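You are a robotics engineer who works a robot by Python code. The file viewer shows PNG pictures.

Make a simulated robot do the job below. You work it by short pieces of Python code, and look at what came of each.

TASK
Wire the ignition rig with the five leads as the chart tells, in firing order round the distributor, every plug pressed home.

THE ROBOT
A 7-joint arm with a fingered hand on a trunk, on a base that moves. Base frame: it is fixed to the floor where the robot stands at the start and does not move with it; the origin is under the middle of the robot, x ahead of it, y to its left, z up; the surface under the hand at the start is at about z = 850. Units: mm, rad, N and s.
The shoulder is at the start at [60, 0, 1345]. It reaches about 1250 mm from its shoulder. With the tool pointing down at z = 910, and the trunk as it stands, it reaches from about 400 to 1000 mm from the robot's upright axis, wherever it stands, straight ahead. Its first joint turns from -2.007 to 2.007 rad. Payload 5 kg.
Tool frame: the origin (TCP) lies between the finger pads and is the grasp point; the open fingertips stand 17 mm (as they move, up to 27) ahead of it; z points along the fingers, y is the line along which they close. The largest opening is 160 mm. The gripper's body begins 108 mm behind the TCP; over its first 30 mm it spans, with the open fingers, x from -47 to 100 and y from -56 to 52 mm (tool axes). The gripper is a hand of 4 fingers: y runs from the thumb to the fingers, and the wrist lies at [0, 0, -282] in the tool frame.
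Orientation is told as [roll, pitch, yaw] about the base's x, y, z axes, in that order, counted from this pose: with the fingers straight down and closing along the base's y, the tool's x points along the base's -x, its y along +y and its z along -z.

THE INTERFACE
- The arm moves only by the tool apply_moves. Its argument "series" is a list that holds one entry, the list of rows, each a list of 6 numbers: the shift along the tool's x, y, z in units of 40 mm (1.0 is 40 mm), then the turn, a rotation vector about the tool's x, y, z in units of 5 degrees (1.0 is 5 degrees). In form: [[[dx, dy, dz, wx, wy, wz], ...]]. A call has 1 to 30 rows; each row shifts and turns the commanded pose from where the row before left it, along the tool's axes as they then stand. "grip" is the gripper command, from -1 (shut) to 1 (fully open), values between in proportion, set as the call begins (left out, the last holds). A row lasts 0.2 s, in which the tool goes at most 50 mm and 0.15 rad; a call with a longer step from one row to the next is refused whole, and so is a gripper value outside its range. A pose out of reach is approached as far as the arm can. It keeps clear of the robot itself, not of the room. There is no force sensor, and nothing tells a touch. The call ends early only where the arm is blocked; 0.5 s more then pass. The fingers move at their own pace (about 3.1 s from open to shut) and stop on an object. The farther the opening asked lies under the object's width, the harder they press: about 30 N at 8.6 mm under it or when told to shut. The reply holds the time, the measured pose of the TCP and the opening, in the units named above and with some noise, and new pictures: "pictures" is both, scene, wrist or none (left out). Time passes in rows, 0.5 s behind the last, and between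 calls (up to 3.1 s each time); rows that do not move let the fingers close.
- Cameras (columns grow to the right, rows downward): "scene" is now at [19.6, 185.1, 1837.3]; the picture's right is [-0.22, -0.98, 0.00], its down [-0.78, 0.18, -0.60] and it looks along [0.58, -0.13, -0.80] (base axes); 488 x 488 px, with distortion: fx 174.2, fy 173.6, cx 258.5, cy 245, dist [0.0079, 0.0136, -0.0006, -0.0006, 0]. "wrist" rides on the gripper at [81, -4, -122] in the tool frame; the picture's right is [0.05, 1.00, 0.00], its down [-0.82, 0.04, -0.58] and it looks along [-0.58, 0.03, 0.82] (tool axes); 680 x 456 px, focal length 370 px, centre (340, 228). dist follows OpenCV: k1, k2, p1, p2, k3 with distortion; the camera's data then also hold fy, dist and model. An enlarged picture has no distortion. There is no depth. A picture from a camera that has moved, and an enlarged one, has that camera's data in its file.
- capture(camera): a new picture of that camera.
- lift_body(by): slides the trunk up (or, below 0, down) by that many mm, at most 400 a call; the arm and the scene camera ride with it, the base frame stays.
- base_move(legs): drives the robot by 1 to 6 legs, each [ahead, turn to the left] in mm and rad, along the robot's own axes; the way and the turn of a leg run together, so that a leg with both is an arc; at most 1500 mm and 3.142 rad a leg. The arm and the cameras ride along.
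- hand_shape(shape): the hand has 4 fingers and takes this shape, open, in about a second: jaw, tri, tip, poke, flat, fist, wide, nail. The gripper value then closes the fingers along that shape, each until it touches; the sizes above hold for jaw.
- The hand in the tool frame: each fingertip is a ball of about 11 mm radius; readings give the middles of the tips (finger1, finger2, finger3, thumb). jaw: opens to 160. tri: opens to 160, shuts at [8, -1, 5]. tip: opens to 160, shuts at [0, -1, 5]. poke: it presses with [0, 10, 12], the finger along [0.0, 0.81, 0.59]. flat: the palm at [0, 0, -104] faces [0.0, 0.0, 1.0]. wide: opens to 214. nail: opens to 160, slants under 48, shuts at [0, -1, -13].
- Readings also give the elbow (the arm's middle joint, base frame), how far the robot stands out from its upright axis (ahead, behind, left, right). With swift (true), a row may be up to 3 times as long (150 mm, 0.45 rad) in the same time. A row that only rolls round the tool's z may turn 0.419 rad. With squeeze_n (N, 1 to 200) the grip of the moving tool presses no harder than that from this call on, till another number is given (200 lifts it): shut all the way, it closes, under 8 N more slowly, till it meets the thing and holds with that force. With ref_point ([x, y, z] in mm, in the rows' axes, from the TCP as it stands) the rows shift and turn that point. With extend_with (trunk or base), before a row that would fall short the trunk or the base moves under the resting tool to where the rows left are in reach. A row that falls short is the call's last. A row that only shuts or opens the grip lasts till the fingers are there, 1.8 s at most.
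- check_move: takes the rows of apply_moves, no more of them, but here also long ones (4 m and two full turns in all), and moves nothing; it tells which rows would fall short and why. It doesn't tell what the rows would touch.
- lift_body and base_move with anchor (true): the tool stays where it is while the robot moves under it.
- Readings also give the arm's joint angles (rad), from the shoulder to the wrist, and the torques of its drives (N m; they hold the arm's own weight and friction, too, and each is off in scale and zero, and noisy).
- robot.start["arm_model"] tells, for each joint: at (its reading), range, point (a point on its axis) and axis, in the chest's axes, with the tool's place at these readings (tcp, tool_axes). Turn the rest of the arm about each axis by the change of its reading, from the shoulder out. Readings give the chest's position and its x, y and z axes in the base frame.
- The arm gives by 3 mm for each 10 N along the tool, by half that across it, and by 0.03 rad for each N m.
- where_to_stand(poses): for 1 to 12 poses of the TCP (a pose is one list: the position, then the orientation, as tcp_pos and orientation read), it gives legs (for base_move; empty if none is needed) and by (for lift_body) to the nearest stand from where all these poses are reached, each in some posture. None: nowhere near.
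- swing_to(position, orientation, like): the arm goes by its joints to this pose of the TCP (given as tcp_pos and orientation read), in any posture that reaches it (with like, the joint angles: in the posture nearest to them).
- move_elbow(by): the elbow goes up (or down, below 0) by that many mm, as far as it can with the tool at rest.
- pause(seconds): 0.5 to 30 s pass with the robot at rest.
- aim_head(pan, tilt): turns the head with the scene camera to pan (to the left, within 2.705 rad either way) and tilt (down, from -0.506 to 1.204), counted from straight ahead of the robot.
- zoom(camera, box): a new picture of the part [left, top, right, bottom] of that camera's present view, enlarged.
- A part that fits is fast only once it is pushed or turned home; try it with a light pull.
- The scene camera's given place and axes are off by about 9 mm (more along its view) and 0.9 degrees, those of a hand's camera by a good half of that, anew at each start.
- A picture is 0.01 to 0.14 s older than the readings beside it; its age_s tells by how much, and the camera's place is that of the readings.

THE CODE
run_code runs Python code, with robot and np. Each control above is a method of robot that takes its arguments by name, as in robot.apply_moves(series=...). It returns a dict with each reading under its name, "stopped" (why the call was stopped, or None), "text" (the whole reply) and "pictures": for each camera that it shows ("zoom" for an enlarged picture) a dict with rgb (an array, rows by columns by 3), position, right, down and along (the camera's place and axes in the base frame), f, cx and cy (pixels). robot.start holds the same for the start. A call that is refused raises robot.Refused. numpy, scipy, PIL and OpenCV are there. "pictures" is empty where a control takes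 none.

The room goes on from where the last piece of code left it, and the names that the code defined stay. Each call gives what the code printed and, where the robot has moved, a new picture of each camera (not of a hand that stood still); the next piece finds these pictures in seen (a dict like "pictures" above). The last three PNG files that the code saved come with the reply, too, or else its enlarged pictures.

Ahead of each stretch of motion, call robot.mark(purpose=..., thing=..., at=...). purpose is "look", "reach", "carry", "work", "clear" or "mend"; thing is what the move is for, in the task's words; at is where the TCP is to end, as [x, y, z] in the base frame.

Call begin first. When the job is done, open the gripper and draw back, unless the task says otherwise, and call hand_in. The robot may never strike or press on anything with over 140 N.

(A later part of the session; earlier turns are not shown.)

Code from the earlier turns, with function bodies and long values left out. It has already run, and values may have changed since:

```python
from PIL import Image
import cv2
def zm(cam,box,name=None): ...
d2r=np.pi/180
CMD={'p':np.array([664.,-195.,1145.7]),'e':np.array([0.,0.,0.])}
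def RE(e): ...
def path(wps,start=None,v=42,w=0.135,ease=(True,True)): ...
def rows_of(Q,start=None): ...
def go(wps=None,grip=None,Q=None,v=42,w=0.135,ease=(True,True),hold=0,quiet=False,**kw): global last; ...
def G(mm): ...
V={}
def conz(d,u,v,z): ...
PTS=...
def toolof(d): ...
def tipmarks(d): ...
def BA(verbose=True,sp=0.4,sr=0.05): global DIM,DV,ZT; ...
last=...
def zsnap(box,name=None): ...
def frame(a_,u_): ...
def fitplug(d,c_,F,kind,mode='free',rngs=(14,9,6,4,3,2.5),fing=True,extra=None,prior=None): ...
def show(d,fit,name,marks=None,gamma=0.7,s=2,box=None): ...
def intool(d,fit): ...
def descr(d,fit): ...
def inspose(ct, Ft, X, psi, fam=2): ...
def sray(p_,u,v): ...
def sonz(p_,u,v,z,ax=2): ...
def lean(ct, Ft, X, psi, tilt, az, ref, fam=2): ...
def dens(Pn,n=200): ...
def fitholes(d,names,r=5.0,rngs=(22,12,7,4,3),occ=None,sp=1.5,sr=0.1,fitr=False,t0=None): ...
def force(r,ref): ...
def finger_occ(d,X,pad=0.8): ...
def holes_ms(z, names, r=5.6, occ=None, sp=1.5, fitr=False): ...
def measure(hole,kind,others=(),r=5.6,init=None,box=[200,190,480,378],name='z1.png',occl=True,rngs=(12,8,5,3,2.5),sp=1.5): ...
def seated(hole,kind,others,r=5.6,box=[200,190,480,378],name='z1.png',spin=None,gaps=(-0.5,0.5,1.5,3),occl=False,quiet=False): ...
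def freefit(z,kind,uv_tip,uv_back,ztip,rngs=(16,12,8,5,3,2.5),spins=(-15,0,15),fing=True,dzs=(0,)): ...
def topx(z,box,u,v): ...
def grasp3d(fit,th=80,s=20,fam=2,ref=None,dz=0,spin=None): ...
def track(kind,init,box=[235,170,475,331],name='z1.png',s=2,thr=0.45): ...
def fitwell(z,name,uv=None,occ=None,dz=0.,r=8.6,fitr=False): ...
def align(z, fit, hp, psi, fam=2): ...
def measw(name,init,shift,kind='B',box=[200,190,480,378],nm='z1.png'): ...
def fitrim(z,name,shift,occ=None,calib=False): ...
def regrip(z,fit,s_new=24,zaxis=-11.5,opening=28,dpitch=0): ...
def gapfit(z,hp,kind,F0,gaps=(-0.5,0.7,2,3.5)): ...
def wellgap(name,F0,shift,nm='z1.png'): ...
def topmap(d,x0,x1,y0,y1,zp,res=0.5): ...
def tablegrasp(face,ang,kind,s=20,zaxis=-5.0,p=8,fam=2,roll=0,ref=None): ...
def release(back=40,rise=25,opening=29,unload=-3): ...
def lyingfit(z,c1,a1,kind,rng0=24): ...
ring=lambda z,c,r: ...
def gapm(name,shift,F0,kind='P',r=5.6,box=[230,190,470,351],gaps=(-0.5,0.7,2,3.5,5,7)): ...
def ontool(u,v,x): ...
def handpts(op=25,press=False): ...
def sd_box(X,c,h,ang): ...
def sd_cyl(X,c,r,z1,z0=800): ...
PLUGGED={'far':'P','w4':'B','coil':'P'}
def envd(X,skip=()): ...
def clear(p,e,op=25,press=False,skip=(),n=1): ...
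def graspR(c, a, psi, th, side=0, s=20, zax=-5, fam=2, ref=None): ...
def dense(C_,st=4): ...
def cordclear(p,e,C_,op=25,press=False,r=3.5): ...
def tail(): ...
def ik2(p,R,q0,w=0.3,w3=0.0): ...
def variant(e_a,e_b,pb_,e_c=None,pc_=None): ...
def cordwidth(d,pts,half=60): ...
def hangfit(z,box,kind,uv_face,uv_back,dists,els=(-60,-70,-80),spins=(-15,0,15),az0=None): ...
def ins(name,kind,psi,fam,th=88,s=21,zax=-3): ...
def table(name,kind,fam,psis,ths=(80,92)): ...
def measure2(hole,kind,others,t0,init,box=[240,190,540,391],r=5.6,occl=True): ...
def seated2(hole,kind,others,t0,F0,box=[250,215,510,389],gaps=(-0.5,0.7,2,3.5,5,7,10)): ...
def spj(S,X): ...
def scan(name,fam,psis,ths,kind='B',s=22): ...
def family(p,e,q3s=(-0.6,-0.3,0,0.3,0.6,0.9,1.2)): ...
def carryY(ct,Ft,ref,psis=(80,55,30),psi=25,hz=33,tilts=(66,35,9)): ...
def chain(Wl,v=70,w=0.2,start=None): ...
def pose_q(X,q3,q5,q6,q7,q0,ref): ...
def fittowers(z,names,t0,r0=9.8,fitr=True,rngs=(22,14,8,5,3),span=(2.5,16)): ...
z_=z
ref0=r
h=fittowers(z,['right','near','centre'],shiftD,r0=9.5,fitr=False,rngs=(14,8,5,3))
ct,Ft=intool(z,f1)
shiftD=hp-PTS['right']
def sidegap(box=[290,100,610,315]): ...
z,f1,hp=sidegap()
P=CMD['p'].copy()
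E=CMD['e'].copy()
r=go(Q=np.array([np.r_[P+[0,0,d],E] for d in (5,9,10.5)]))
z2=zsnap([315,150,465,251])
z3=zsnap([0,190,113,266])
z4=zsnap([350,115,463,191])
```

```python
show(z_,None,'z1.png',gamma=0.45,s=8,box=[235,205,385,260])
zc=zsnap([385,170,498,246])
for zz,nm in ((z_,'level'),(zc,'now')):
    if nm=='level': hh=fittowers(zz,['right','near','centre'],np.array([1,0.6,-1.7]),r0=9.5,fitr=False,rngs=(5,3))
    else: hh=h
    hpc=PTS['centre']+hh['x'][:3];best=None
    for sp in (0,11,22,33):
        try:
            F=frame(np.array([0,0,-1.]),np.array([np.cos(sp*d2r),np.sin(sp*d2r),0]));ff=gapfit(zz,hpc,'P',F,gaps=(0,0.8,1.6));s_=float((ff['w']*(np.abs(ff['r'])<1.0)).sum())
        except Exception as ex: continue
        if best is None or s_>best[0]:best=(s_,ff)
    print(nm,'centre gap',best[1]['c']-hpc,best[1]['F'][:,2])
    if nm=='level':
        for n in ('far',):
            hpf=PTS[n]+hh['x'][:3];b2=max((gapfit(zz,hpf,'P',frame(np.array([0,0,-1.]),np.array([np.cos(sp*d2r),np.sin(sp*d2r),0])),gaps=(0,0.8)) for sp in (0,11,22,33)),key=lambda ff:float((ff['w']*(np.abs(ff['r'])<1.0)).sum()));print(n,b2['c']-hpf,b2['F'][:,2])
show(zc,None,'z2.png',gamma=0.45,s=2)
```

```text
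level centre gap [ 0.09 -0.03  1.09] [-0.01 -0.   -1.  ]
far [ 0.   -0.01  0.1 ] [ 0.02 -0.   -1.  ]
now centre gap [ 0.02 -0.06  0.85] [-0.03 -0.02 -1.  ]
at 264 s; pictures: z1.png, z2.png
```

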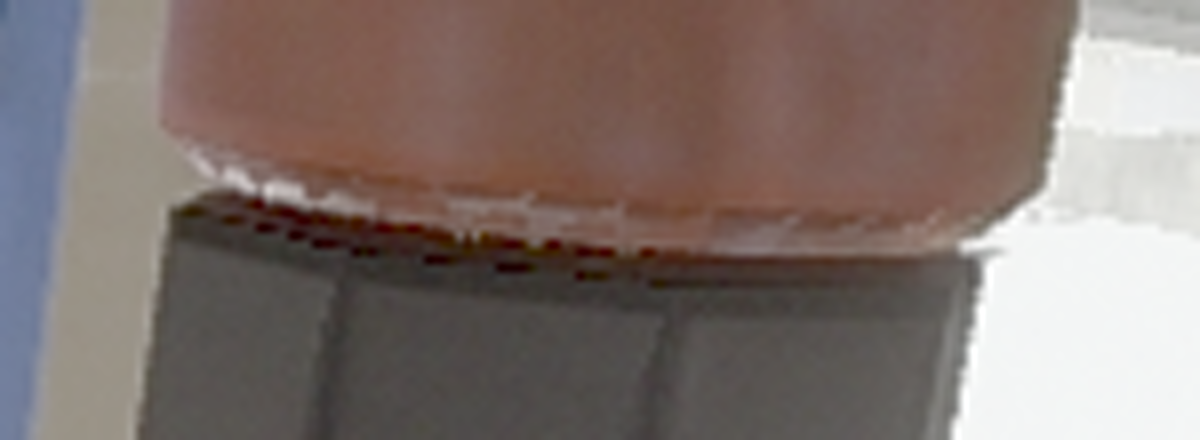

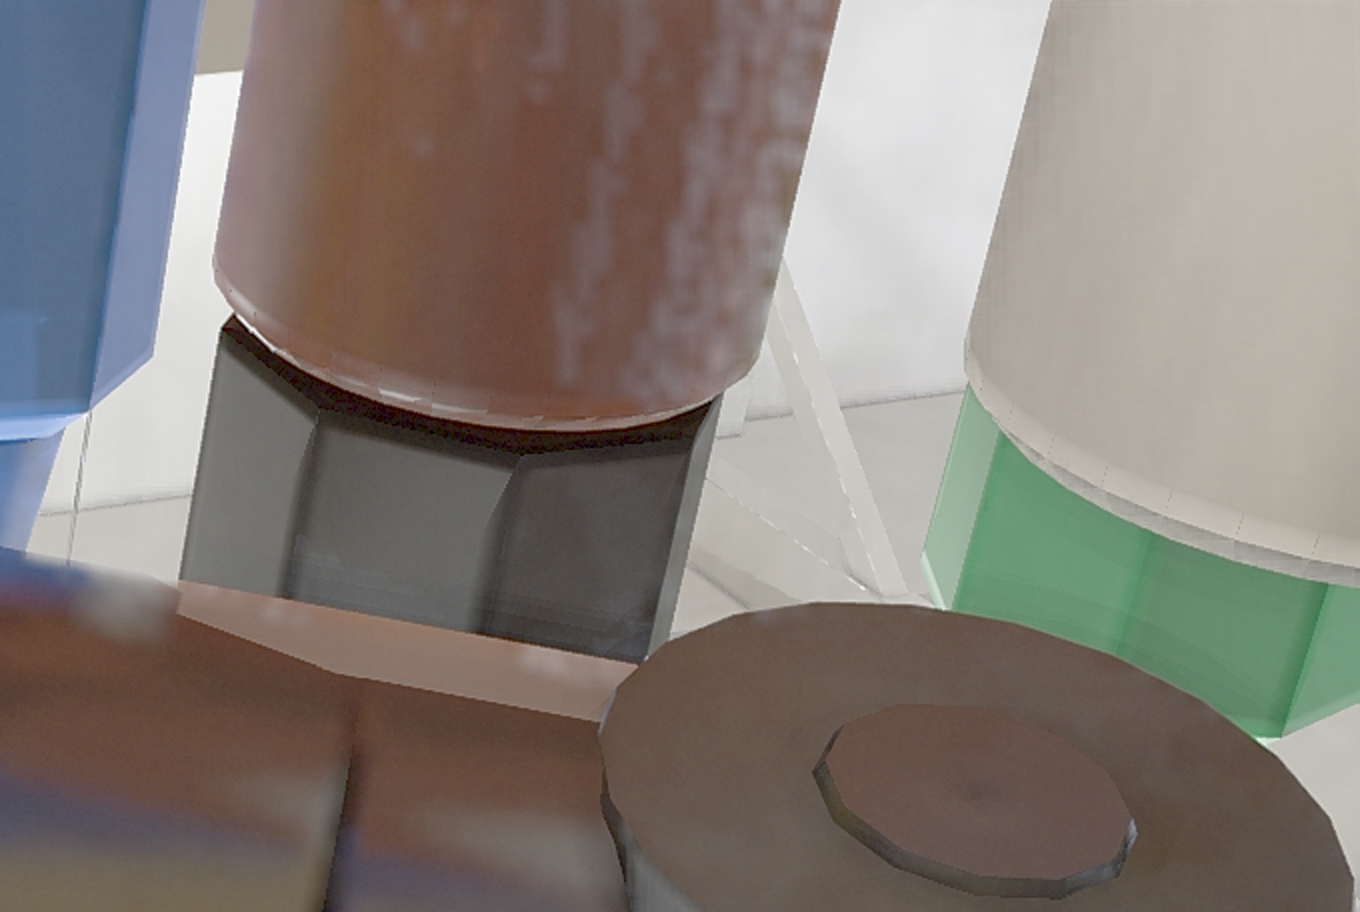

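```python
hh=fittowers(z_,['right','near','centre'],np.array([1,0.6,-1.7]),r0=9.5,fitr=False,rngs=(5,3))
def gapof(zz,hp_,kind='P'):
    L=[]
    for sp in (0,11,22,33):
        try: L.append(gapfit(zz,hp_,kind,frame(np.array([0,0,-1.]),np.array([np.cos(sp*d2r),np.sin(sp*d2r),0])),gaps=(0,0.8,1.6)))
        except Exception: pass
    return max(L,key=lambda ff:float((ff['w']*(np.abs(ff['r'])<1.0)).sum()))
L=[]
for n in ('far','left','centre'):
    ff=gapof(z_,PTS[n]+hh['x'][:3]);print(n,ff['c']-PTS[n]-hh['x'][:3],ff['F'][:,2],'top',(ff['c']-ff['F'][:,2]*28-PTS[n]-hh['x'][:3])[2]-28);L.append(ff)
show(z_,L,'z1.png',gamma=0.6)
for th in (60,75,85):
    for psi in (-8,0,8,16):
        p_,e_=ins('centre','P',psi,1,th,s=34.5,zax=-1)
        f=lambda L:[x for x in L if not(x[1] in ('centre','plug_centre') and x[2] in('th0','f20'))][:2]
        print(th,psi,f(clear(p_,e_,0,True,n=6)),f(clear(p_,e_,18,False,n=6))[0])
```

```text
far [0.03 0.1  0.71] [ 0.01 -0.01 -1.  ] top 0.7053611698243927
left [-4.9  -6.41 -0.3 ] [ 0.01  0.03 -1.  ] top -0.30838003132125635
centre [ 0.09 -0.03  1.09] [-0.01 -0.   -1.  ] top 1.088516638414582
60 -8 [(-11.7, 'plug_left', 'f20'), (2.9, 'plug_right', 'th0')] (-11.0, 'plug_left', 'f20')
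60 0 [(-6.7, 'plug_left', 'f20'), (-2.0, 'plug_right', 'th0')] (-6.0, 'plug_left', 'f20')
60 8 [(-7.0, 'plug_right', 'th0'), (-1.8, 'plug_left', 'f20')] (-6.5, 'plug_right', 'th0')
60 16 [(-12.0, 'plug_right', 'th0'), (3.1, 'plug_left', 'f20')] (-11.6, 'plug_right', 'th0')
75 -8 [(-10.4, 'plug_left', 'f20'), (4.6, 'plug_right', 'th0')] (-9.5, 'plug_left', 'f20')
75 0 [(-5.4, 'plug_left', 'f20'), (-0.2, 'plug_right', 'th0')] (-4.6, 'plug_left', 'f20')
75 8 [(-5.2, 'plug_right', 'th0'), (-0.4, 'plug_left', 'f20')] (-4.8, 'plug_right', 'th0')
75 16 [(-10.2, 'plug_right', 'th0'), (4.4, 'plug_left', 'f20')] (-9.8, 'plug_right', 'th0')
85 -8 [(-10.0, 'plug_left', 'f20'), (5.1, 'plug_right', 'th0')] (-9.1, 'plug_left', 'f20')
85 0 [(-5.0, 'plug_left', 'f20'), (0.4, 'plug_right', 'th0')] (-4.1, 'plug_left', 'f20')
85 8 [(-4.6, 'plug_right', 'th0'), (-0.0, 'plug_left', 'f20')] (-4.2, 'plug_right', 'th0')
85 16 [(-9.6, 'plug_right', 'th0'), (4.8, 'plug_left', 'f20')] (-9.3, 'plug_right', 'th0')
at 264 s; pictures: z1.png
```

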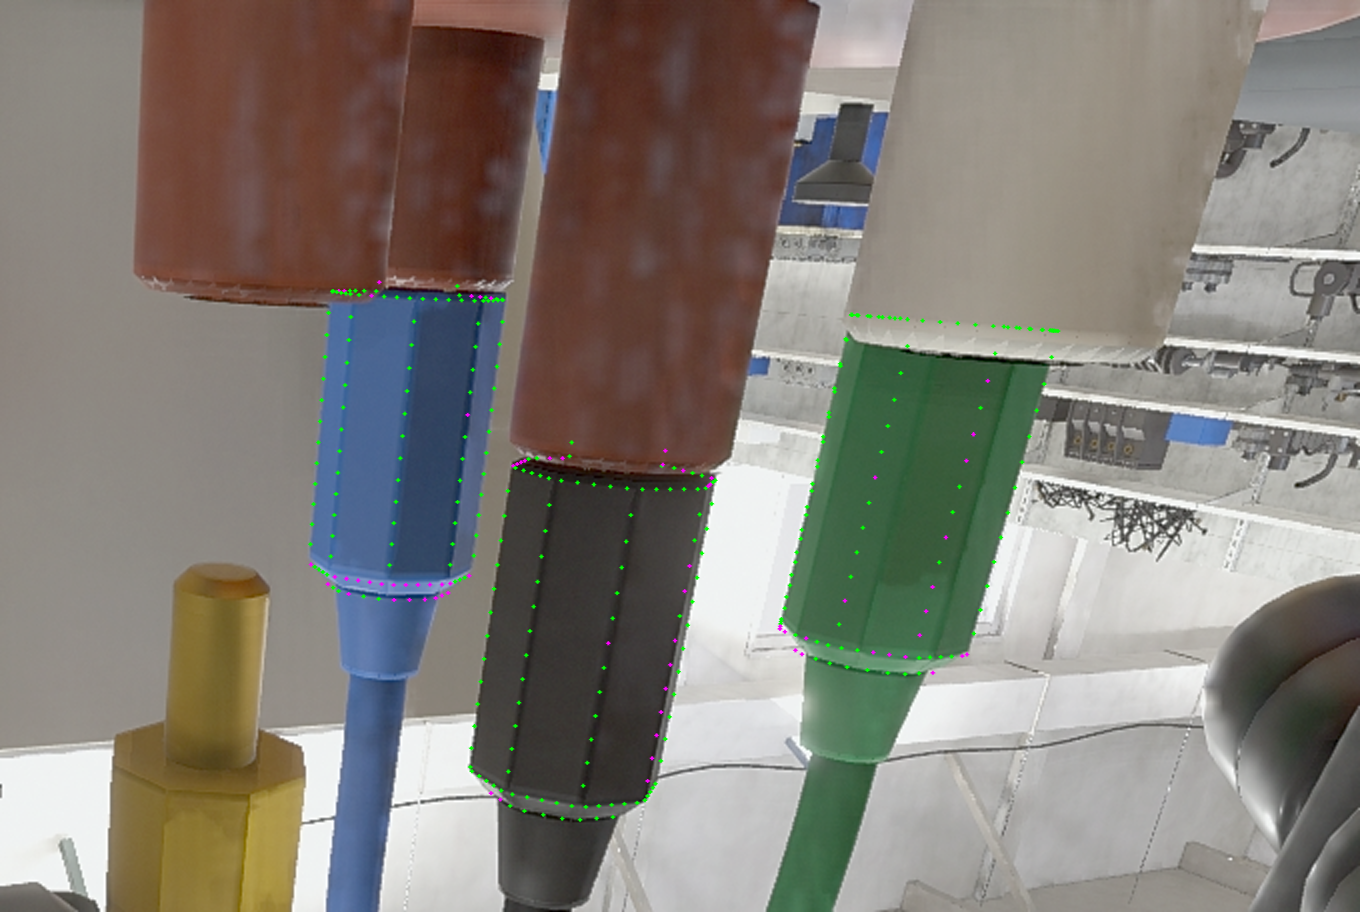

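```python
S1=zm('scene',[238,205,298,265])
a=cv2.resize(S1['rgb'],None,fx=2,fy=2,interpolation=cv2.INTER_CUBIC);Image.fromarray((255*(a/255.)**0.8).astype(np.uint8)).save('s.png')
S2=zm('scene',[255,180,325,250],'s2.png')
```

```text
at 264 s; pictures: s.png, s2.png
```

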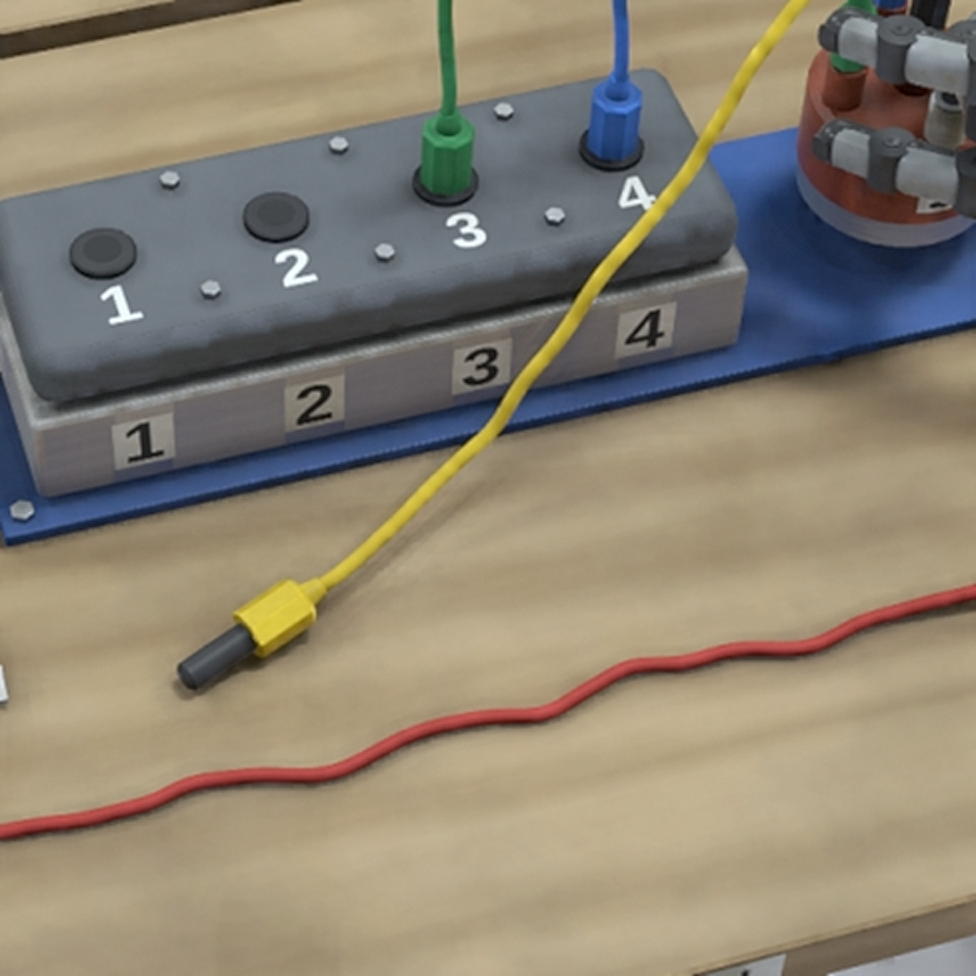

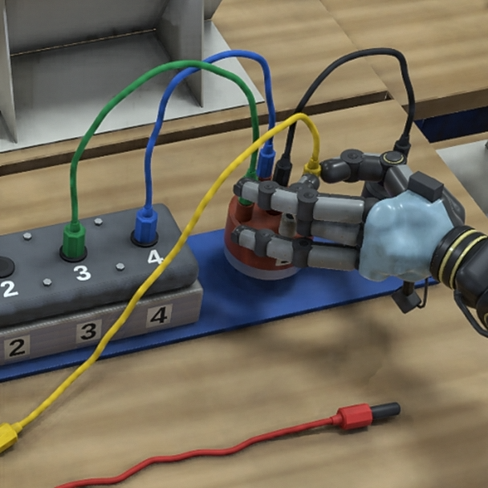

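```python
T=sonz(S1,189/2,676/2,857.);o,x=sray(S1,303/2,600/2);b_=x@(T-o);disc=b_*b_-((T-o)@(T-o)-63**2);cands=[o+x*t for t in (b_-np.sqrt(max(disc,0)),b_+np.sqrt(max(disc,0)))];print(T,cands,sonz(S1,303/2,600/2,866))
Bk=sonz(S1,303/2,600/2,866);a=(T-Bk)/np.linalg.norm(T-Bk);az=np.degrees(np.arctan2(a[1],a[0]));print(az,np.linalg.norm(T-Bk))
fy=dict(c=T-35*a,F=frame(a,np.array([0,0,1.])),spin=0,kind='B')
gp,ge=grasp3d(fy,th=72,s=22,fam=2,dz=7,spin=12,ref=np.array([-245,-10,10.]));print(gp,ge,clear(gp,ge,33,n=2))
c0=np.array(PTS['right']);nrm=np.cross(Bk-c0,[0,0,1.]);nrm/=np.linalg.norm(nrm);CY=[]
for q in [(315,160),(314,128),(300,116),(265,138),(225,175),(190,225),(150,280),(100,350),(55,395),(20,428)]:
    o,x=sray(S2,*q);CY.append(o+x*((c0-o)@nrm)/(x@nrm))
CY=np.array(CY);print(np.round(CY))
chest=np.array(last['chest position']);P=CMD['p'].copy();E=CMD['e'].copy();zt=RE(E)[:,2];st={'p':P+[0,0,-1.5],'e':E}
a_=np.array([-np.sin(72*d2r),0,np.cos(72*d2r)]);Fb=frame(a_,np.array([0,0,-1.]));cb=np.array([0,-2,-6.5])+a_*22
ph,eh=inspose(cb,Fb,np.array(PTS['w2'])+[1,2,53],-42)
for q3,q5a,q5b in [(0.6,1.46,1.6),(0.8,1.4,1.4),(0.5,1.5,1.9)]:
    Wt=[(P-zt*14+[0,0,0],E),(P-zt*80+[0,0,4],E)];ref=E
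    for X,a5,a6,a7 in [((770,-330,1010),q5a,0.25,1.8),((715,-170,1010),(q5a+q5b)/2,-0.6,1.4)]:
        w_,q=pose_q(X,q3,a5,a6,a7,[0.8,1.3,1.6],ref);ref=w_[1];Wt.append(w_)
    Wt.append((gp-RE(ge)[:,2]*52,ge))
    Q=path(Wt,start=st,v=45,w=0.135)
    print(q3,[np.round(e) for p,e in Wt[2:4]],len(Q),min(cordclear(q[:3],q[3:],CY,30) for q in Q[3:]),min(clear(q[:3],q[3:],28,skip=('right',)) for q in Q[3:]),chain(Wt+[(gp,ge),(gp+[20,-10,130],(ge+eh)/2),(ph,eh),(ph-[0,0,65],eh)]))
```

```text
[737.24  93.04 857.  ] [array([740.09,  40.77, 892.06]), array([763.57,  35.96, 861.14])] [759.88  36.71 866.  ]
111.89278924474297 61.37012488989325
[754.4   42.12 860.1 ] [-249.89   -9.38   11.87] [(4.3, 'bench', 'th0'), (8.1, 'block', 'th1')]
[[ 935. -335. 1005.]
 [ 929. -322. 1054.]
 [ 917. -297. 1083.]
 [ 897. -253. 1080.]
 [ 875. -207. 1060.]
 [ 857. -170. 1018.]
 [ 837. -126.  972.]
 [ 810.  -69.  909.]
 [ 784.  -15.  881.]
 [ 764.   27.  863.]]
0.6 [array([-330.,  -46.,  -12.]), array([-281.,   11.,  -18.])] 25 (47.0, 'th0') (2.2, 'engine', 'th1') (25, "would fall short: row 25 (row 25: the arm would meet the robot's body; short by 55.0 mm and 0.0 rad; another posture of the arm re")
0.8 [array([-336.,  -58.,   -5.]), array([-282.,    3.,  -21.])] 24 (46.8, 'th0') (2.2, 'engine', 'th1') (25, "would fall short: row 25 (row 25: the arm would meet the robot's body; short by 54.0 mm and 0.0 rad; another posture of the arm re")
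0.5 [array([-328.,  -42.,  -14.]), array([-287.,   12.,  -17.])] 25 (47.1, 'th0') (2.2, 'engine', 'th1') (25, "would fall short: row 25 (row 25: the arm would meet the robot's body; short by 54.0 mm and 0.0 rad; another posture of the arm re")
at 264 s; pictures: scene, wrist
```

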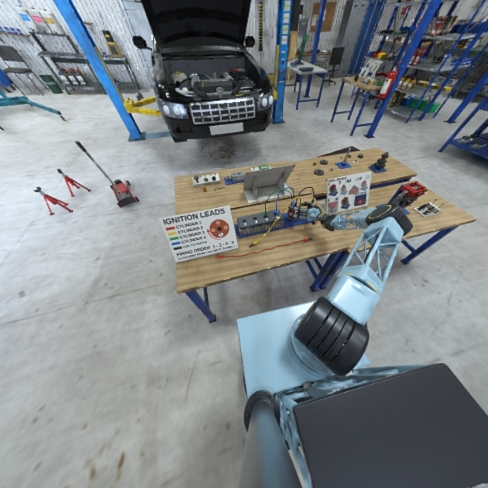

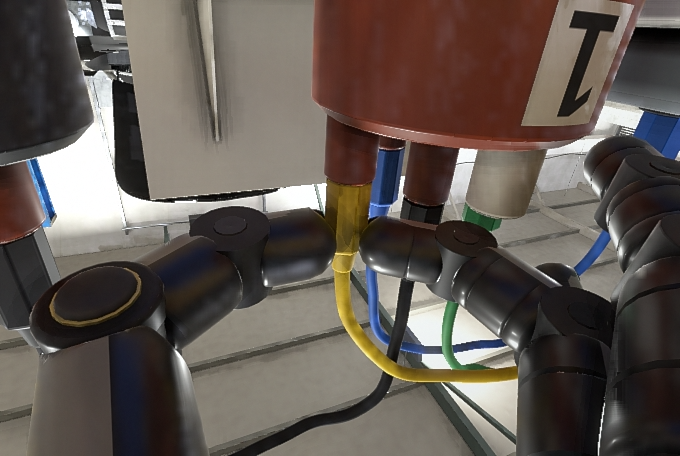

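```python
def transit(gp,ge,q3=0.6,q5a=1.46,q5b=1.6):
    Wt=[(P-zt*14+[0,0,0],E),(P-zt*80+[0,0,4],E)];ref=E
    for X,a5,a6,a7 in [((770,-330,1010),q5a,0.25,1.8),((710,-170,1005),(q5a+q5b)/2,-0.6,1.4)]:
        w_,q=pose_q(X,q3,a5,a6,a7,[0.8,1.3,1.6],ref);ref=w_[1];Wt.append(w_)
    return Wt+[(gp-RE(ge)[:,2]*52+[-6,0,0],ge)]
gp,ge=grasp3d(fy,th=76,s=22,fam=2,dz=7,spin=7,ref=np.array([-245,-10,10.]));print(gp,ge,clear(gp,ge,33,n=3))
Wt=transit(gp,ge)
for th in (72,80):
  for psi in (-38,-42,-46):
    a_=np.array([-np.sin(th*d2r),0,np.cos(th*d2r)]);Fb=frame(a_,np.array([0,0,-1.]));cb=np.array([0,-2,-6.5])+a_*22
    ph,eh=inspose(cb,Fb,np.array(PTS['w2'])+[1,2,53],psi)
    Qc=path(Wt+[(gp,ge),(gp+[20,-10,130],(ge+eh)/2),(ph,eh)],start=st,v=80,w=0.22,ease=(False,False));Qc=np.vstack([Qc]+[Qc[-1]-[0,0,d,0,0,0] for d in (15,30,45,55,65)])
    print(th,psi,len(Qc),robot.check_move(series=[rows_of(Qc[:30])])['text'].split('\n')[0][:170])
family(ph-[0,0,55],eh,(-0.4,0,0.4,0.8,1.2))
```

```text
[755.12  41.41 859.78] [-249.14   -5.5     6.92] [(6.9, 'bench', 'th0'), (12.3, 'block', 'th1'), (17.3, 'engine', 'th1')]
72 -38 26 would fall short: row 23, 24, 25, 26 (row 23: the arm would meet the robot's body; short by 15.0 mm and 0.0 rad; another posture of the arm reaches the last pose; with ex
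72 -42 26 would fall short: row 22, 23, 24, 25, 26 (row 22: the arm would meet the robot's body; short by 8.0 mm and 0.0 rad; another posture of the arm reaches the last pose; with
72 -46 26 would fall short: row 21, 22, 23, 24, 25, 26 (row 21: the arm would meet the robot's body; short by 9.0 mm and 0.035 rad; another posture of the arm reaches the last pose
80 -38 27 would fall short: row 22, 23, 24, 25, 26, 27 (row 22: the arm would meet the robot's body; short by 41.0 mm and 0.157 rad; another posture of the arm reaches the last pos
80 -42 27 would fall short: row 22, 23, 24, 25, 26, 27 (row 22: the arm would meet the robot's body; short by 44.0 mm and 0.175 rad; another posture of the arm reaches the last pos
80 -46 27 would fall short: row 22, 23, 24, 25, 26, 27 (row 22: the arm would meet the robot's body; short by 42.0 mm and 0.175 rad; another posture of the arm reaches the last pos
[-0.58  1.38 -0.4   1.46  1.47 -0.95  1.31] elbow [ 484.  261. 1408.]
[-0.58  1.38 -0.4   1.46 -1.67  0.95 -1.83] elbow [ 484.  261. 1408.]
[-0.3   1.32  0.    1.46  1.19 -1.25  1.23] elbow [ 532.  148. 1433.]
[-0.3   1.32  0.    1.46 -1.95  1.25 -1.91] elbow [ 532.  148. 1433.]
[-0.02  1.38  0.4   1.46  0.9  -1.51  1.08] elbow [ 557.   29. 1408.]
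[-0.02  1.38  0.4   1.46 -2.24  1.51 -2.06] elbow [ 557.   29. 1408.]
[ 0.23  1.55  0.8   1.46  0.54 -1.73  0.83] elbow [ 553.  -85. 1331.]
[ 0.23  1.55  0.8   1.46 -2.6   1.73 -2.31] elbow [ 553.  -85. 1330.]
[ 0.42  1.85  1.2   1.46  0.06 -1.84  0.46] elbow [ 511. -158. 1200.]
at 264 s; pictures: scene, wrist
```

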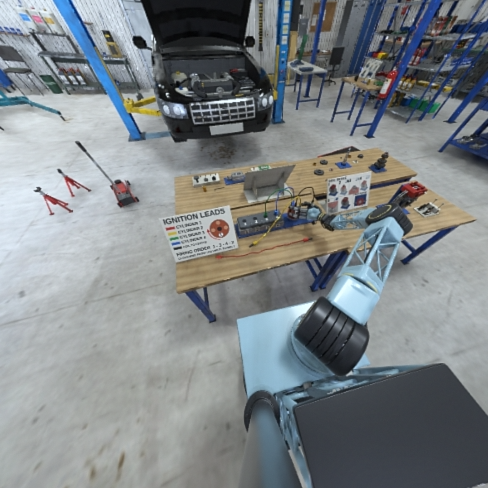

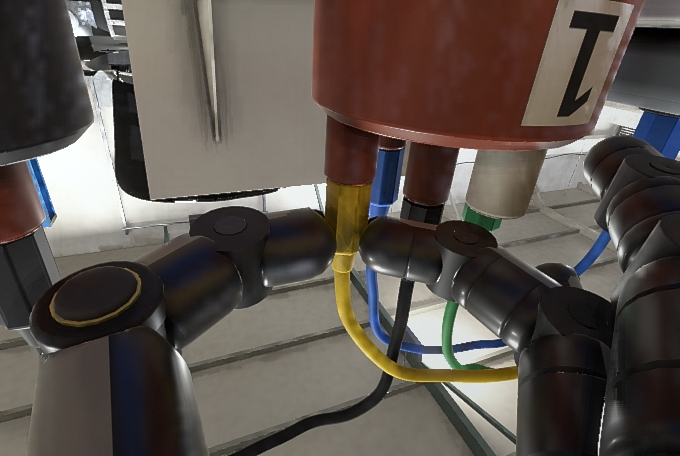

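```python
th,psi=76,-42
a_=np.array([-np.sin(th*d2r),0,np.cos(th*d2r)]);Fb=frame(a_,np.array([0,0,-1.]));cb=np.array([0,-2,-6.5])+a_*22
ph,eh=inspose(cb,Fb,np.array(PTS['w2'])+[1,2,53],psi)
for q3,q5a,q5b in [(0.0,1.5,1.8),(0.0,1.9,2.2),(0.3,1.2,1.0),(0.0,1.2,1.0),(0.6,0.9,0.6),(1.0,1.0,0.9),(-0.4,2.0,2.3),(0.6,2.0,2.3)]:
    Wt=transit(gp,ge,q3,q5a,q5b)
    Qc=path(Wt+[(gp,ge),(gp+[20,-10,130],(ge+eh)/2),(ph,eh)],start=st,v=80,w=0.22,ease=(False,False));Qc=np.vstack([Qc]+[Qc[-1]-[0,0,d,0,0,0] for d in (30,65)])
    print(q3,q5a,q5b,[np.round(e) for p,e in Wt[2:4]],len(Qc),robot.check_move(series=[rows_of(Qc[:30])])['text'].split('\n')[0][:120])
```

```text
0.0 1.5 1.8 [array([-310.,  -18.,  -24.]), array([-267.,   35.,  -13.])] 25 would fall short: row 23, 24, 25 (row 23: the arm would meet the robot's body; short by 28.0 mm and 0.105 rad; another p
0.0 1.9 2.2 [array([-333.,  -28.,  -18.]), array([-293.,   26.,  -17.])] 26 every row is in reach
0.3 1.2 1.0 [array([-303.,  -25.,  -25.]), array([-245.,   32.,  -13.])] 25 every row is in reach
0.0 1.2 1.0 [array([-290.,   -9.,  -26.]), array([-238.,   41.,   -5.])] 27 every row is in reach
0.6 0.9 0.6 [array([-299.,  -33.,  -30.]), array([-237.,   27.,  -22.])] 25 every row is in reach
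1.0 1.0 0.9 [array([-332.,  -69.,  -13.]), array([-272.,   -2.,  -32.])] 23 every row is in reach
-0.4 2.0 2.3 [array([-325.,  -14.,  -27.]), array([-283.,   44.,  -20.])] 27 every row is in reach
0.6 2.0 2.3 [array([-354.,  -48.,    7.]), array([-319.,   -1.,   -6.])] 25 every row is in reach
at 264 s; pictures: scene, wrist
```

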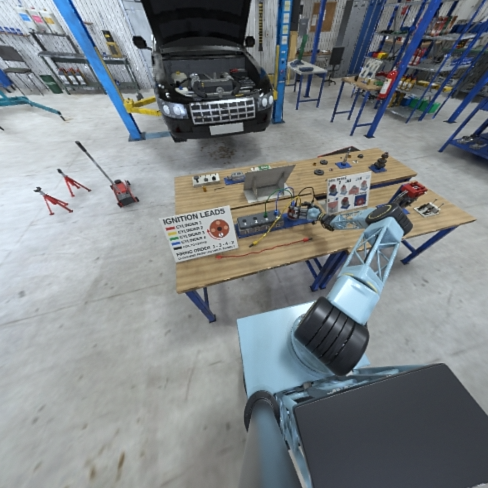

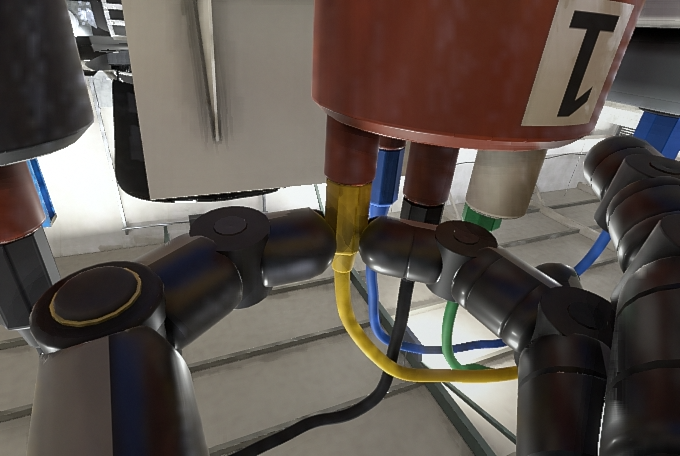

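```python
ok=False
for var in [(1.0,1.0,0.9),(0.6,1.0,0.8),(0.3,1.2,1.0)]:
    Wt=transit(gp,ge,*var);Q=np.vstack([[np.r_[st['p'],E]]*2,path(Wt,start=st,v=45,w=0.135)])
    Qr=path([(gp,ge),(gp+[20,-10,130],(ge+eh)/2),(ph,eh),(ph-[0,0,65],eh)],start={'p':Q[-1][:3],'e':Q[-1][3:]},v=170,w=0.6,ease=(False,False))
    t=robot.check_move(series=[rows_of(np.vstack([Q[2:],Qr])[:30])])['text'].split('\n')[0][:120]
    c1=min(cordclear(q[:3],q[3:],CY,30) for q in Q[5:]);c2=min(clear(q[:3],q[3:],30,skip=('right',)) for q in Q[4:]);print(var,len(Q),len(Qr),t,c1,c2)
    if 'every' in t and c1[0]>10 and c2[0]>8: ok=True;break
if ok:
    robot.mark(purpose='reach',thing='yellow lead, boot for cylinder 2',at=[float(x) for x in gp])
    r=go(Q=Q,grip=G(26))
```

```text
(1.0, 1.0, 0.9) 25 4 every row is in reach (48.2, 'th0') (18.8, 'engine', 'th1')
rows 25 t 269.8 tcp [756.0, 38.8, 912.8] err [-0.73 -0.17  1.64] rot [-0.07  0.13  0.11] w 26.4 
 q [0.403, 1.199, 0.674, 1.52, 2.344, -0.876, 0.204] tq [0.17, -50.56, 8.39, -8.72, -0.04, -0.16, 0.06] 
 tips [-0.5, 23.9, -12.2] [0.3, -26.5, -14.2] chest [1.1, -0.2, 1350.0]
at 270 s; pictures: scene, wrist
```

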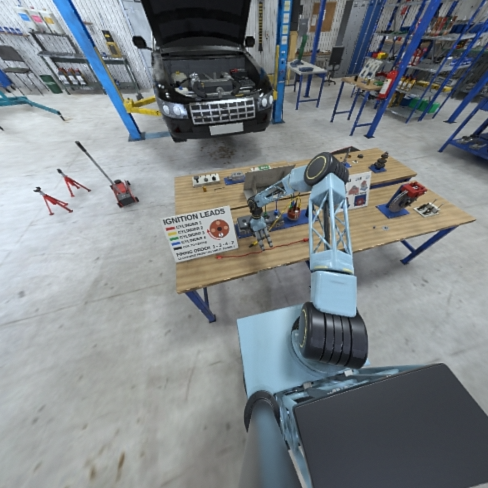

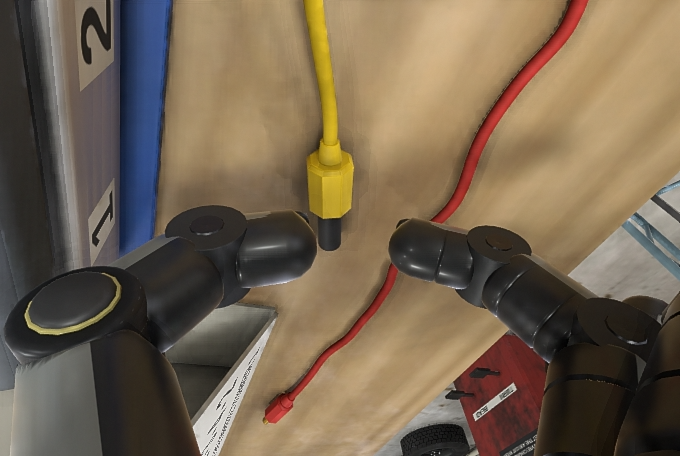

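```python
box=[230,120,450,267];z=zsnap(box)
f1=freefit(z,'B',topx(z,box,329,243),topx(z,box,330,158),857.,dzs=(0,-2,3));show(z,f1,'z1.png',s=1)
Wf=dict(robot.capture(camera='wrist')['pictures']['wrist']);Wf.update(tcp=z['tcp'],ori=z['ori'],tips=z['tips']);V['yb_full']=Wf
print('chart corner',conz(Wf,276,313,851),'bench edge',[np.round(conz(Wf,u,v,850.1)) for u,v in [(680,168),(570,278),(500,340),(420,415)]],'plate edge',[np.round(conz(Wf,u,v,858)) for u,v in [(168,10),(154,220)]])
br=[200,340,360,447];zr=zsnap(br);a0=np.array([np.cos(93*d2r),np.sin(93*d2r),0]);cr=conz(zr,*topx(zr,br,271,416),ZT+8.3);print(cr);show(zr,None,'z2.png',s=1)
V['yb_red']=zr
for spin in (8,16,24):
  for th in (68,76):
    gp,ge=grasp3d(f1,th=th,s=22,fam=2,dz=6.5,spin=spin);print(spin,th,np.round(gp),np.round(ge),clear(gp,ge,33,n=3))
```

```text
face [751.96  62.36 861.86] tip [738.09  94.2  857.51] az 113.5 el -7.1 spin 0.3 rms 0.27 sd [0.08 0.14 0.2  0.17 0.23 0.07]
chart corner [745.79 176.93 851.  ] bench edge [array([551., -26., 850.]), array([538.,  76., 850.]), array([535., 165., 850.]), array([523., 325., 850.])] plate edge [array([843.,   2., 858.]), array([836., 106., 858.])]
[702.06 330.86 858.42]
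8 68 [757.  45. 859.] [-247.  -15.    8.] [(5.0, 'bench', 'th0'), (7.6, 'block', 'th1'), (12.6, 'engine', 'th1')]
8 76 [757.  43. 859.] [-247.   -7.    8.] [(5.1, 'bench', 'th0'), (9.4, 'block', 'th1'), (14.4, 'engine', 'th1')]
16 68 [756.  44. 859.] [-249.  -15.   16.] [(1.0, 'bench', 'th0'), (3.1, 'block', 'th1'), (3.8, 'engine', 'cam0')]
16 76 [757.  43. 859.] [-249.   -7.   16.] [(1.1, 'bench', 'th0'), (4.6, 'block', 'th1'), (8.8, 'plate', 'th1')]
24 68 [755.  44. 860.] [-250.  -14.   24.] [(-5.7, 'engine', 'cam0'), (-4.9, 'bench', 'th0'), (-0.5, 'plate', 'th1')]
24 76 [756.  42. 860.] [-250.   -6.   24.] [(-4.5, 'bench', 'th0'), (-4.0, 'engine', 'cam0'), (0.5, 'plate', 'th1')]
at 270 s; pictures: z1.png, z2.png
```

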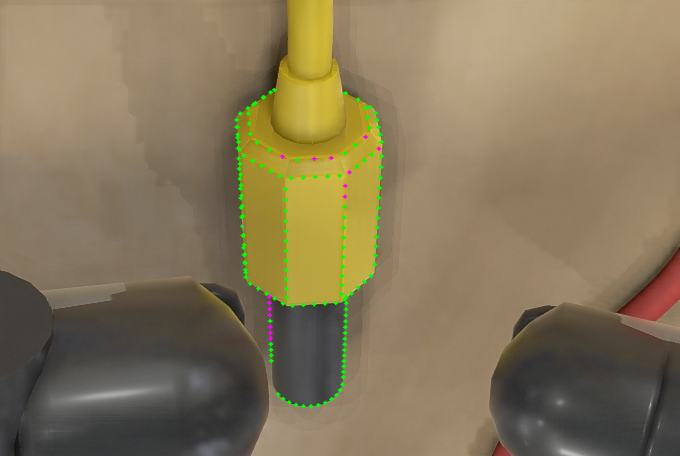

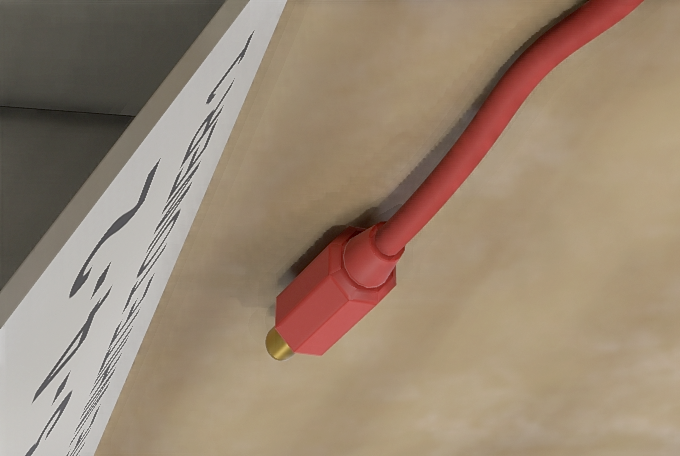

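```python
gp,ge=grasp3d(f1,th=73,s=22.5,fam=2,dz=6,spin=11);off=toolof(z)[0]-CMD['p'];print(gp,ge,off,clear(gp,ge,32,n=3));gp=gp-off*0.6
robot.mark(purpose='reach',thing='yellow lead, boot for cylinder 2',at=[float(x) for x in gp])
ref0=last
r=go([(gp+[-1,0,26],ge),(gp,ge)],v=17,grip=G(33));print('F',force(r,ref0))
z=zsnap([235,170,475,331]);f2=fitplug(z,f1['c'],f1['F'],'B',rngs=(18,12,8,5,3,2.5));descr(z,f2);ct,Ft=intool(z,f2);t_=ct[0]/Ft[0,2];print('s',t_,'axis at pinch',ct-Ft[:,2]*t_);show(z,f2,'z1.png',marks=tipmarks(z),s=1)
```

```text
[756.96  42.92 858.41] [-247.85   -9.73   10.91] [ 0.88 -1.12  0.49] [(3.2, 'bench', 'th0'), (6.8, 'block', 'th1'), (11.8, 'engine', 'th1')]
rows 6 t 271.5 tcp [757.3, 41.6, 858.9] err [ 0.87 -1.99  0.78] rot [ 0.06 -0.11 -0.25] w 30.7 
 q [0.398, 1.33, 0.689, 1.389, 2.375, -0.955, 0.117] tq [-0.85, -51.6, 8.64, -8.27, 0.08, -0.53, -0.12] 
 tips [0.0, 26.8, -12.0] [0.4, -28.3, -13.7] chest [0.2, 0.9, 1349.9]
F [ 1.11 -0.31 -1.89]
in tool: face [-21.83  -1.92   0.94] tip [-55.25  -1.83  11.32] theta 72.7 side 0.1 rms 0.19 sd [0.07 0.11 0.09 0.12 0.21 0.05]
s 22.8550008414596 axis at pinch [ 0.   -1.97 -5.84]
at 271 s; pictures: scene, wrist, z1.png
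```

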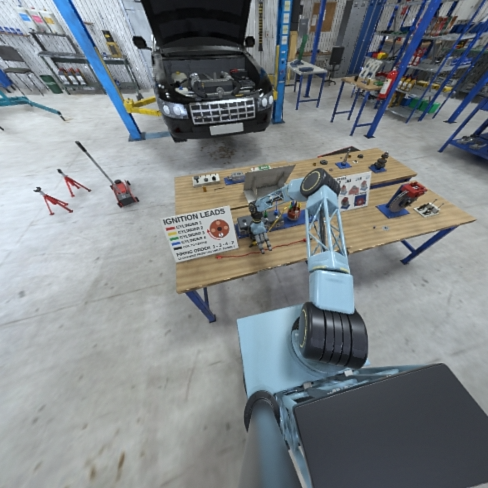

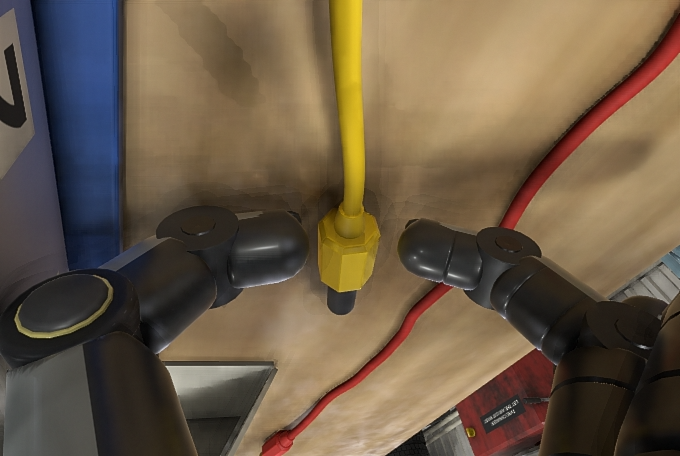

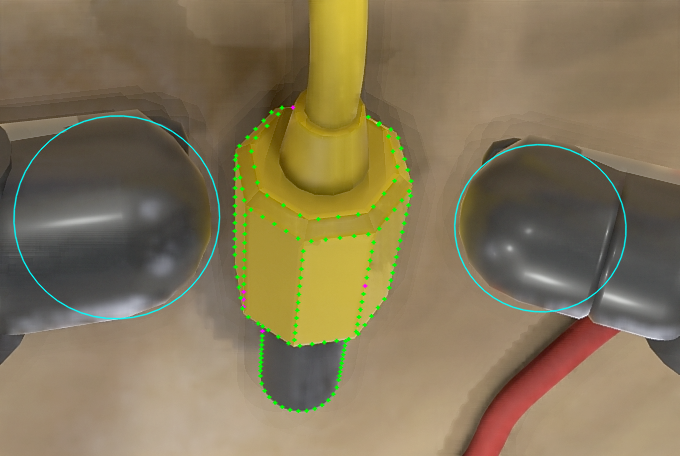

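```python
robot.mark(purpose='carry',thing='yellow lead, boot for cylinder 2',at=[919,10,1024])
P=CMD['p']+f2['F'][:,2]*[1.8,1.8,0];E=CMD['e'].copy()
Q=np.vstack([[np.r_[P,E]]*5,[np.r_[P+[-0.1*d,-0.15*d,d],E] for d in (3,9,18,30,42,50)]])
r=go(Q=Q,grip=-1,squeeze_n=8)
z,f1=track('B',(ct+[1.8,0,1],Ft),s=1,box=[225,180,485,354])
```

```text
rows 11 t 274.1 tcp [751.2, 36.9, 908.0] err [ 0.48 -0.83 -0.12] rot [-0.05 -0.15 -0.25] w 15.7 
 q [0.431, 1.253, 0.719, 1.454, 2.389, -0.981, 0.129] tq [-0.42, -50.79, 9.13, -8.79, 0.17, -0.73, -0.23] 
 tips [-0.6, 18.5, -12.2] [-0.1, -21.7, -13.4] chest [0.2, 1.0, 1349.9]
in tool: face [-23.69  -0.85   1.65] tip [-57.48   0.18  10.72] theta 75.0 side 1.7 rms 0.30 sd [0.13 0.18 0.16 0.18 0.34 0.08]
 pinch at s=24.5 axis z=-4.7 width 15.7
at 274 s; pictures: scene, wrist, z1.png
```

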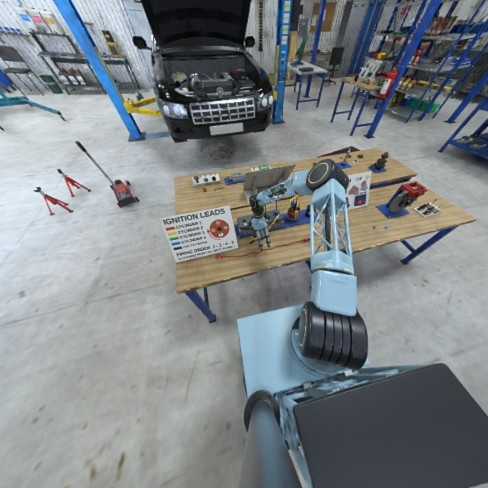

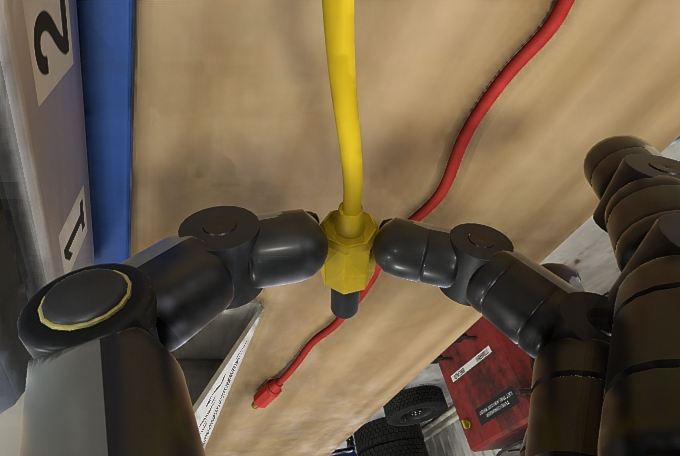

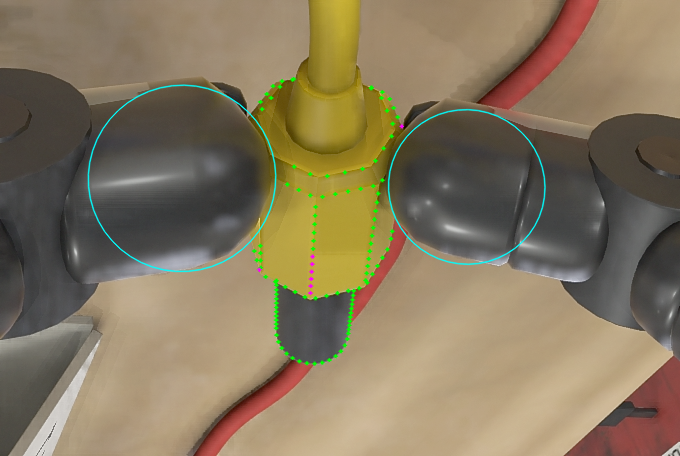

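```python
ct,Ft=intool(z,f1);w2=np.array(PTS['w2'])+[1,2,0.3]
ph,eh=inspose(ct,Ft,w2+[0,0,53],-42);print(ph,eh);E=CMD['e'].copy()
W=[(np.array([765,28,990.]),E+(eh-E)*0.35),(np.array([840,18,1042.]),E+(eh-E)*0.78),(ph,eh)]
Q=path(W,v=34,w=0.12);Qx=np.vstack([Q,[Q[-1]-[0,0,35,0,0,0]],[Q[-1]-[0,0,65,0,0,0]]]);c=robot.check_move(series=[rows_of(Qx)]);cl=[clear(q[:3],q[3:],16,True) for q in Q];print(len(Q),min(cl),[round((q[:3]+RE(q[3:])@(ct+Ft[:,2]*35))[2]) for q in Q],c['text'][:200],clear(ph-[0,0,53],eh,13,True,n=3))
if 'every row' in c['text'] and min(cl)[0]>8:
    r=go(Q=Q,grip=-1,squeeze_n=13)
    z,f1=track('B',(ct,Ft),s=1,box=[225,180,485,354]);ct,Ft=intool(z,f1)
    z,f1,hp=measw('w2',(ct,Ft),np.array([1,2,0.3]),box=[200,200,500,401])
```

```text
[ 917.33   11.04 1025.4 ] [-222.     74.98   -1.7 ]
16 (24.1, 'engine', 'th1') [912, 921, 934, 944, 954, 961, 967, 974, 981, 986, 989, 988, 984, 977, 971, 967] every row is in reach
fingertips at the last pose, as now bent (base frame): [[863.0, -70.0, 986.0], [897.0, 4.0, 963.0], [852.0, -58.0, 928.0], [923.0, 35.0, 965.0]] [(9.6, 'engine', 'sp-300'), (22.4, 'block', 'sp-300'), (23.5, 'chart', 'palm0')]
rows 16 t 277.9 tcp [916.4, 9.3, 1024.2] err [-0.93 -1.74 -1.2 ] rot [-0.06  0.07 -0.13] w 13.5 
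 q [-0.243, 1.155, 0.054, 1.618, 1.103, -1.166, 1.237] tq [-0.21, -52.18, 0.1, -10.25, -0.67, -2.74, -0.24] 
 tips [0.6, 16.3, -10.8] [-0.6, -21.3, -14.5] chest [0.0, 1.1, 1350.4]
in tool: face [-23.36  -2.45   1.96] tip [-57.54  -3.47   9.4 ] theta 77.7 side -1.7 rms 0.36 sd [0.11 0.11 0.23 0.11 0.1  0.37]
 pinch at s=23.9 axis z=-3.1 width 13.5
in tool: face [-23.55  -2.43   2.18] tip [-57.73  -3.47   9.63] theta 77.7 side -1.7 rms 0.31 sd [0.13 0.12 0.27 0.12 0.12 0.44]
rim shift [0.54 1.2  1.29] rms 0.08 face-hole [ 0.96  0.34 52.93] axis [ 0.01  0.07 -1.  ] tool-cmd [-0.99 -1.25  0.88]
at 278 s; pictures: scene, wrist, z1.png
```

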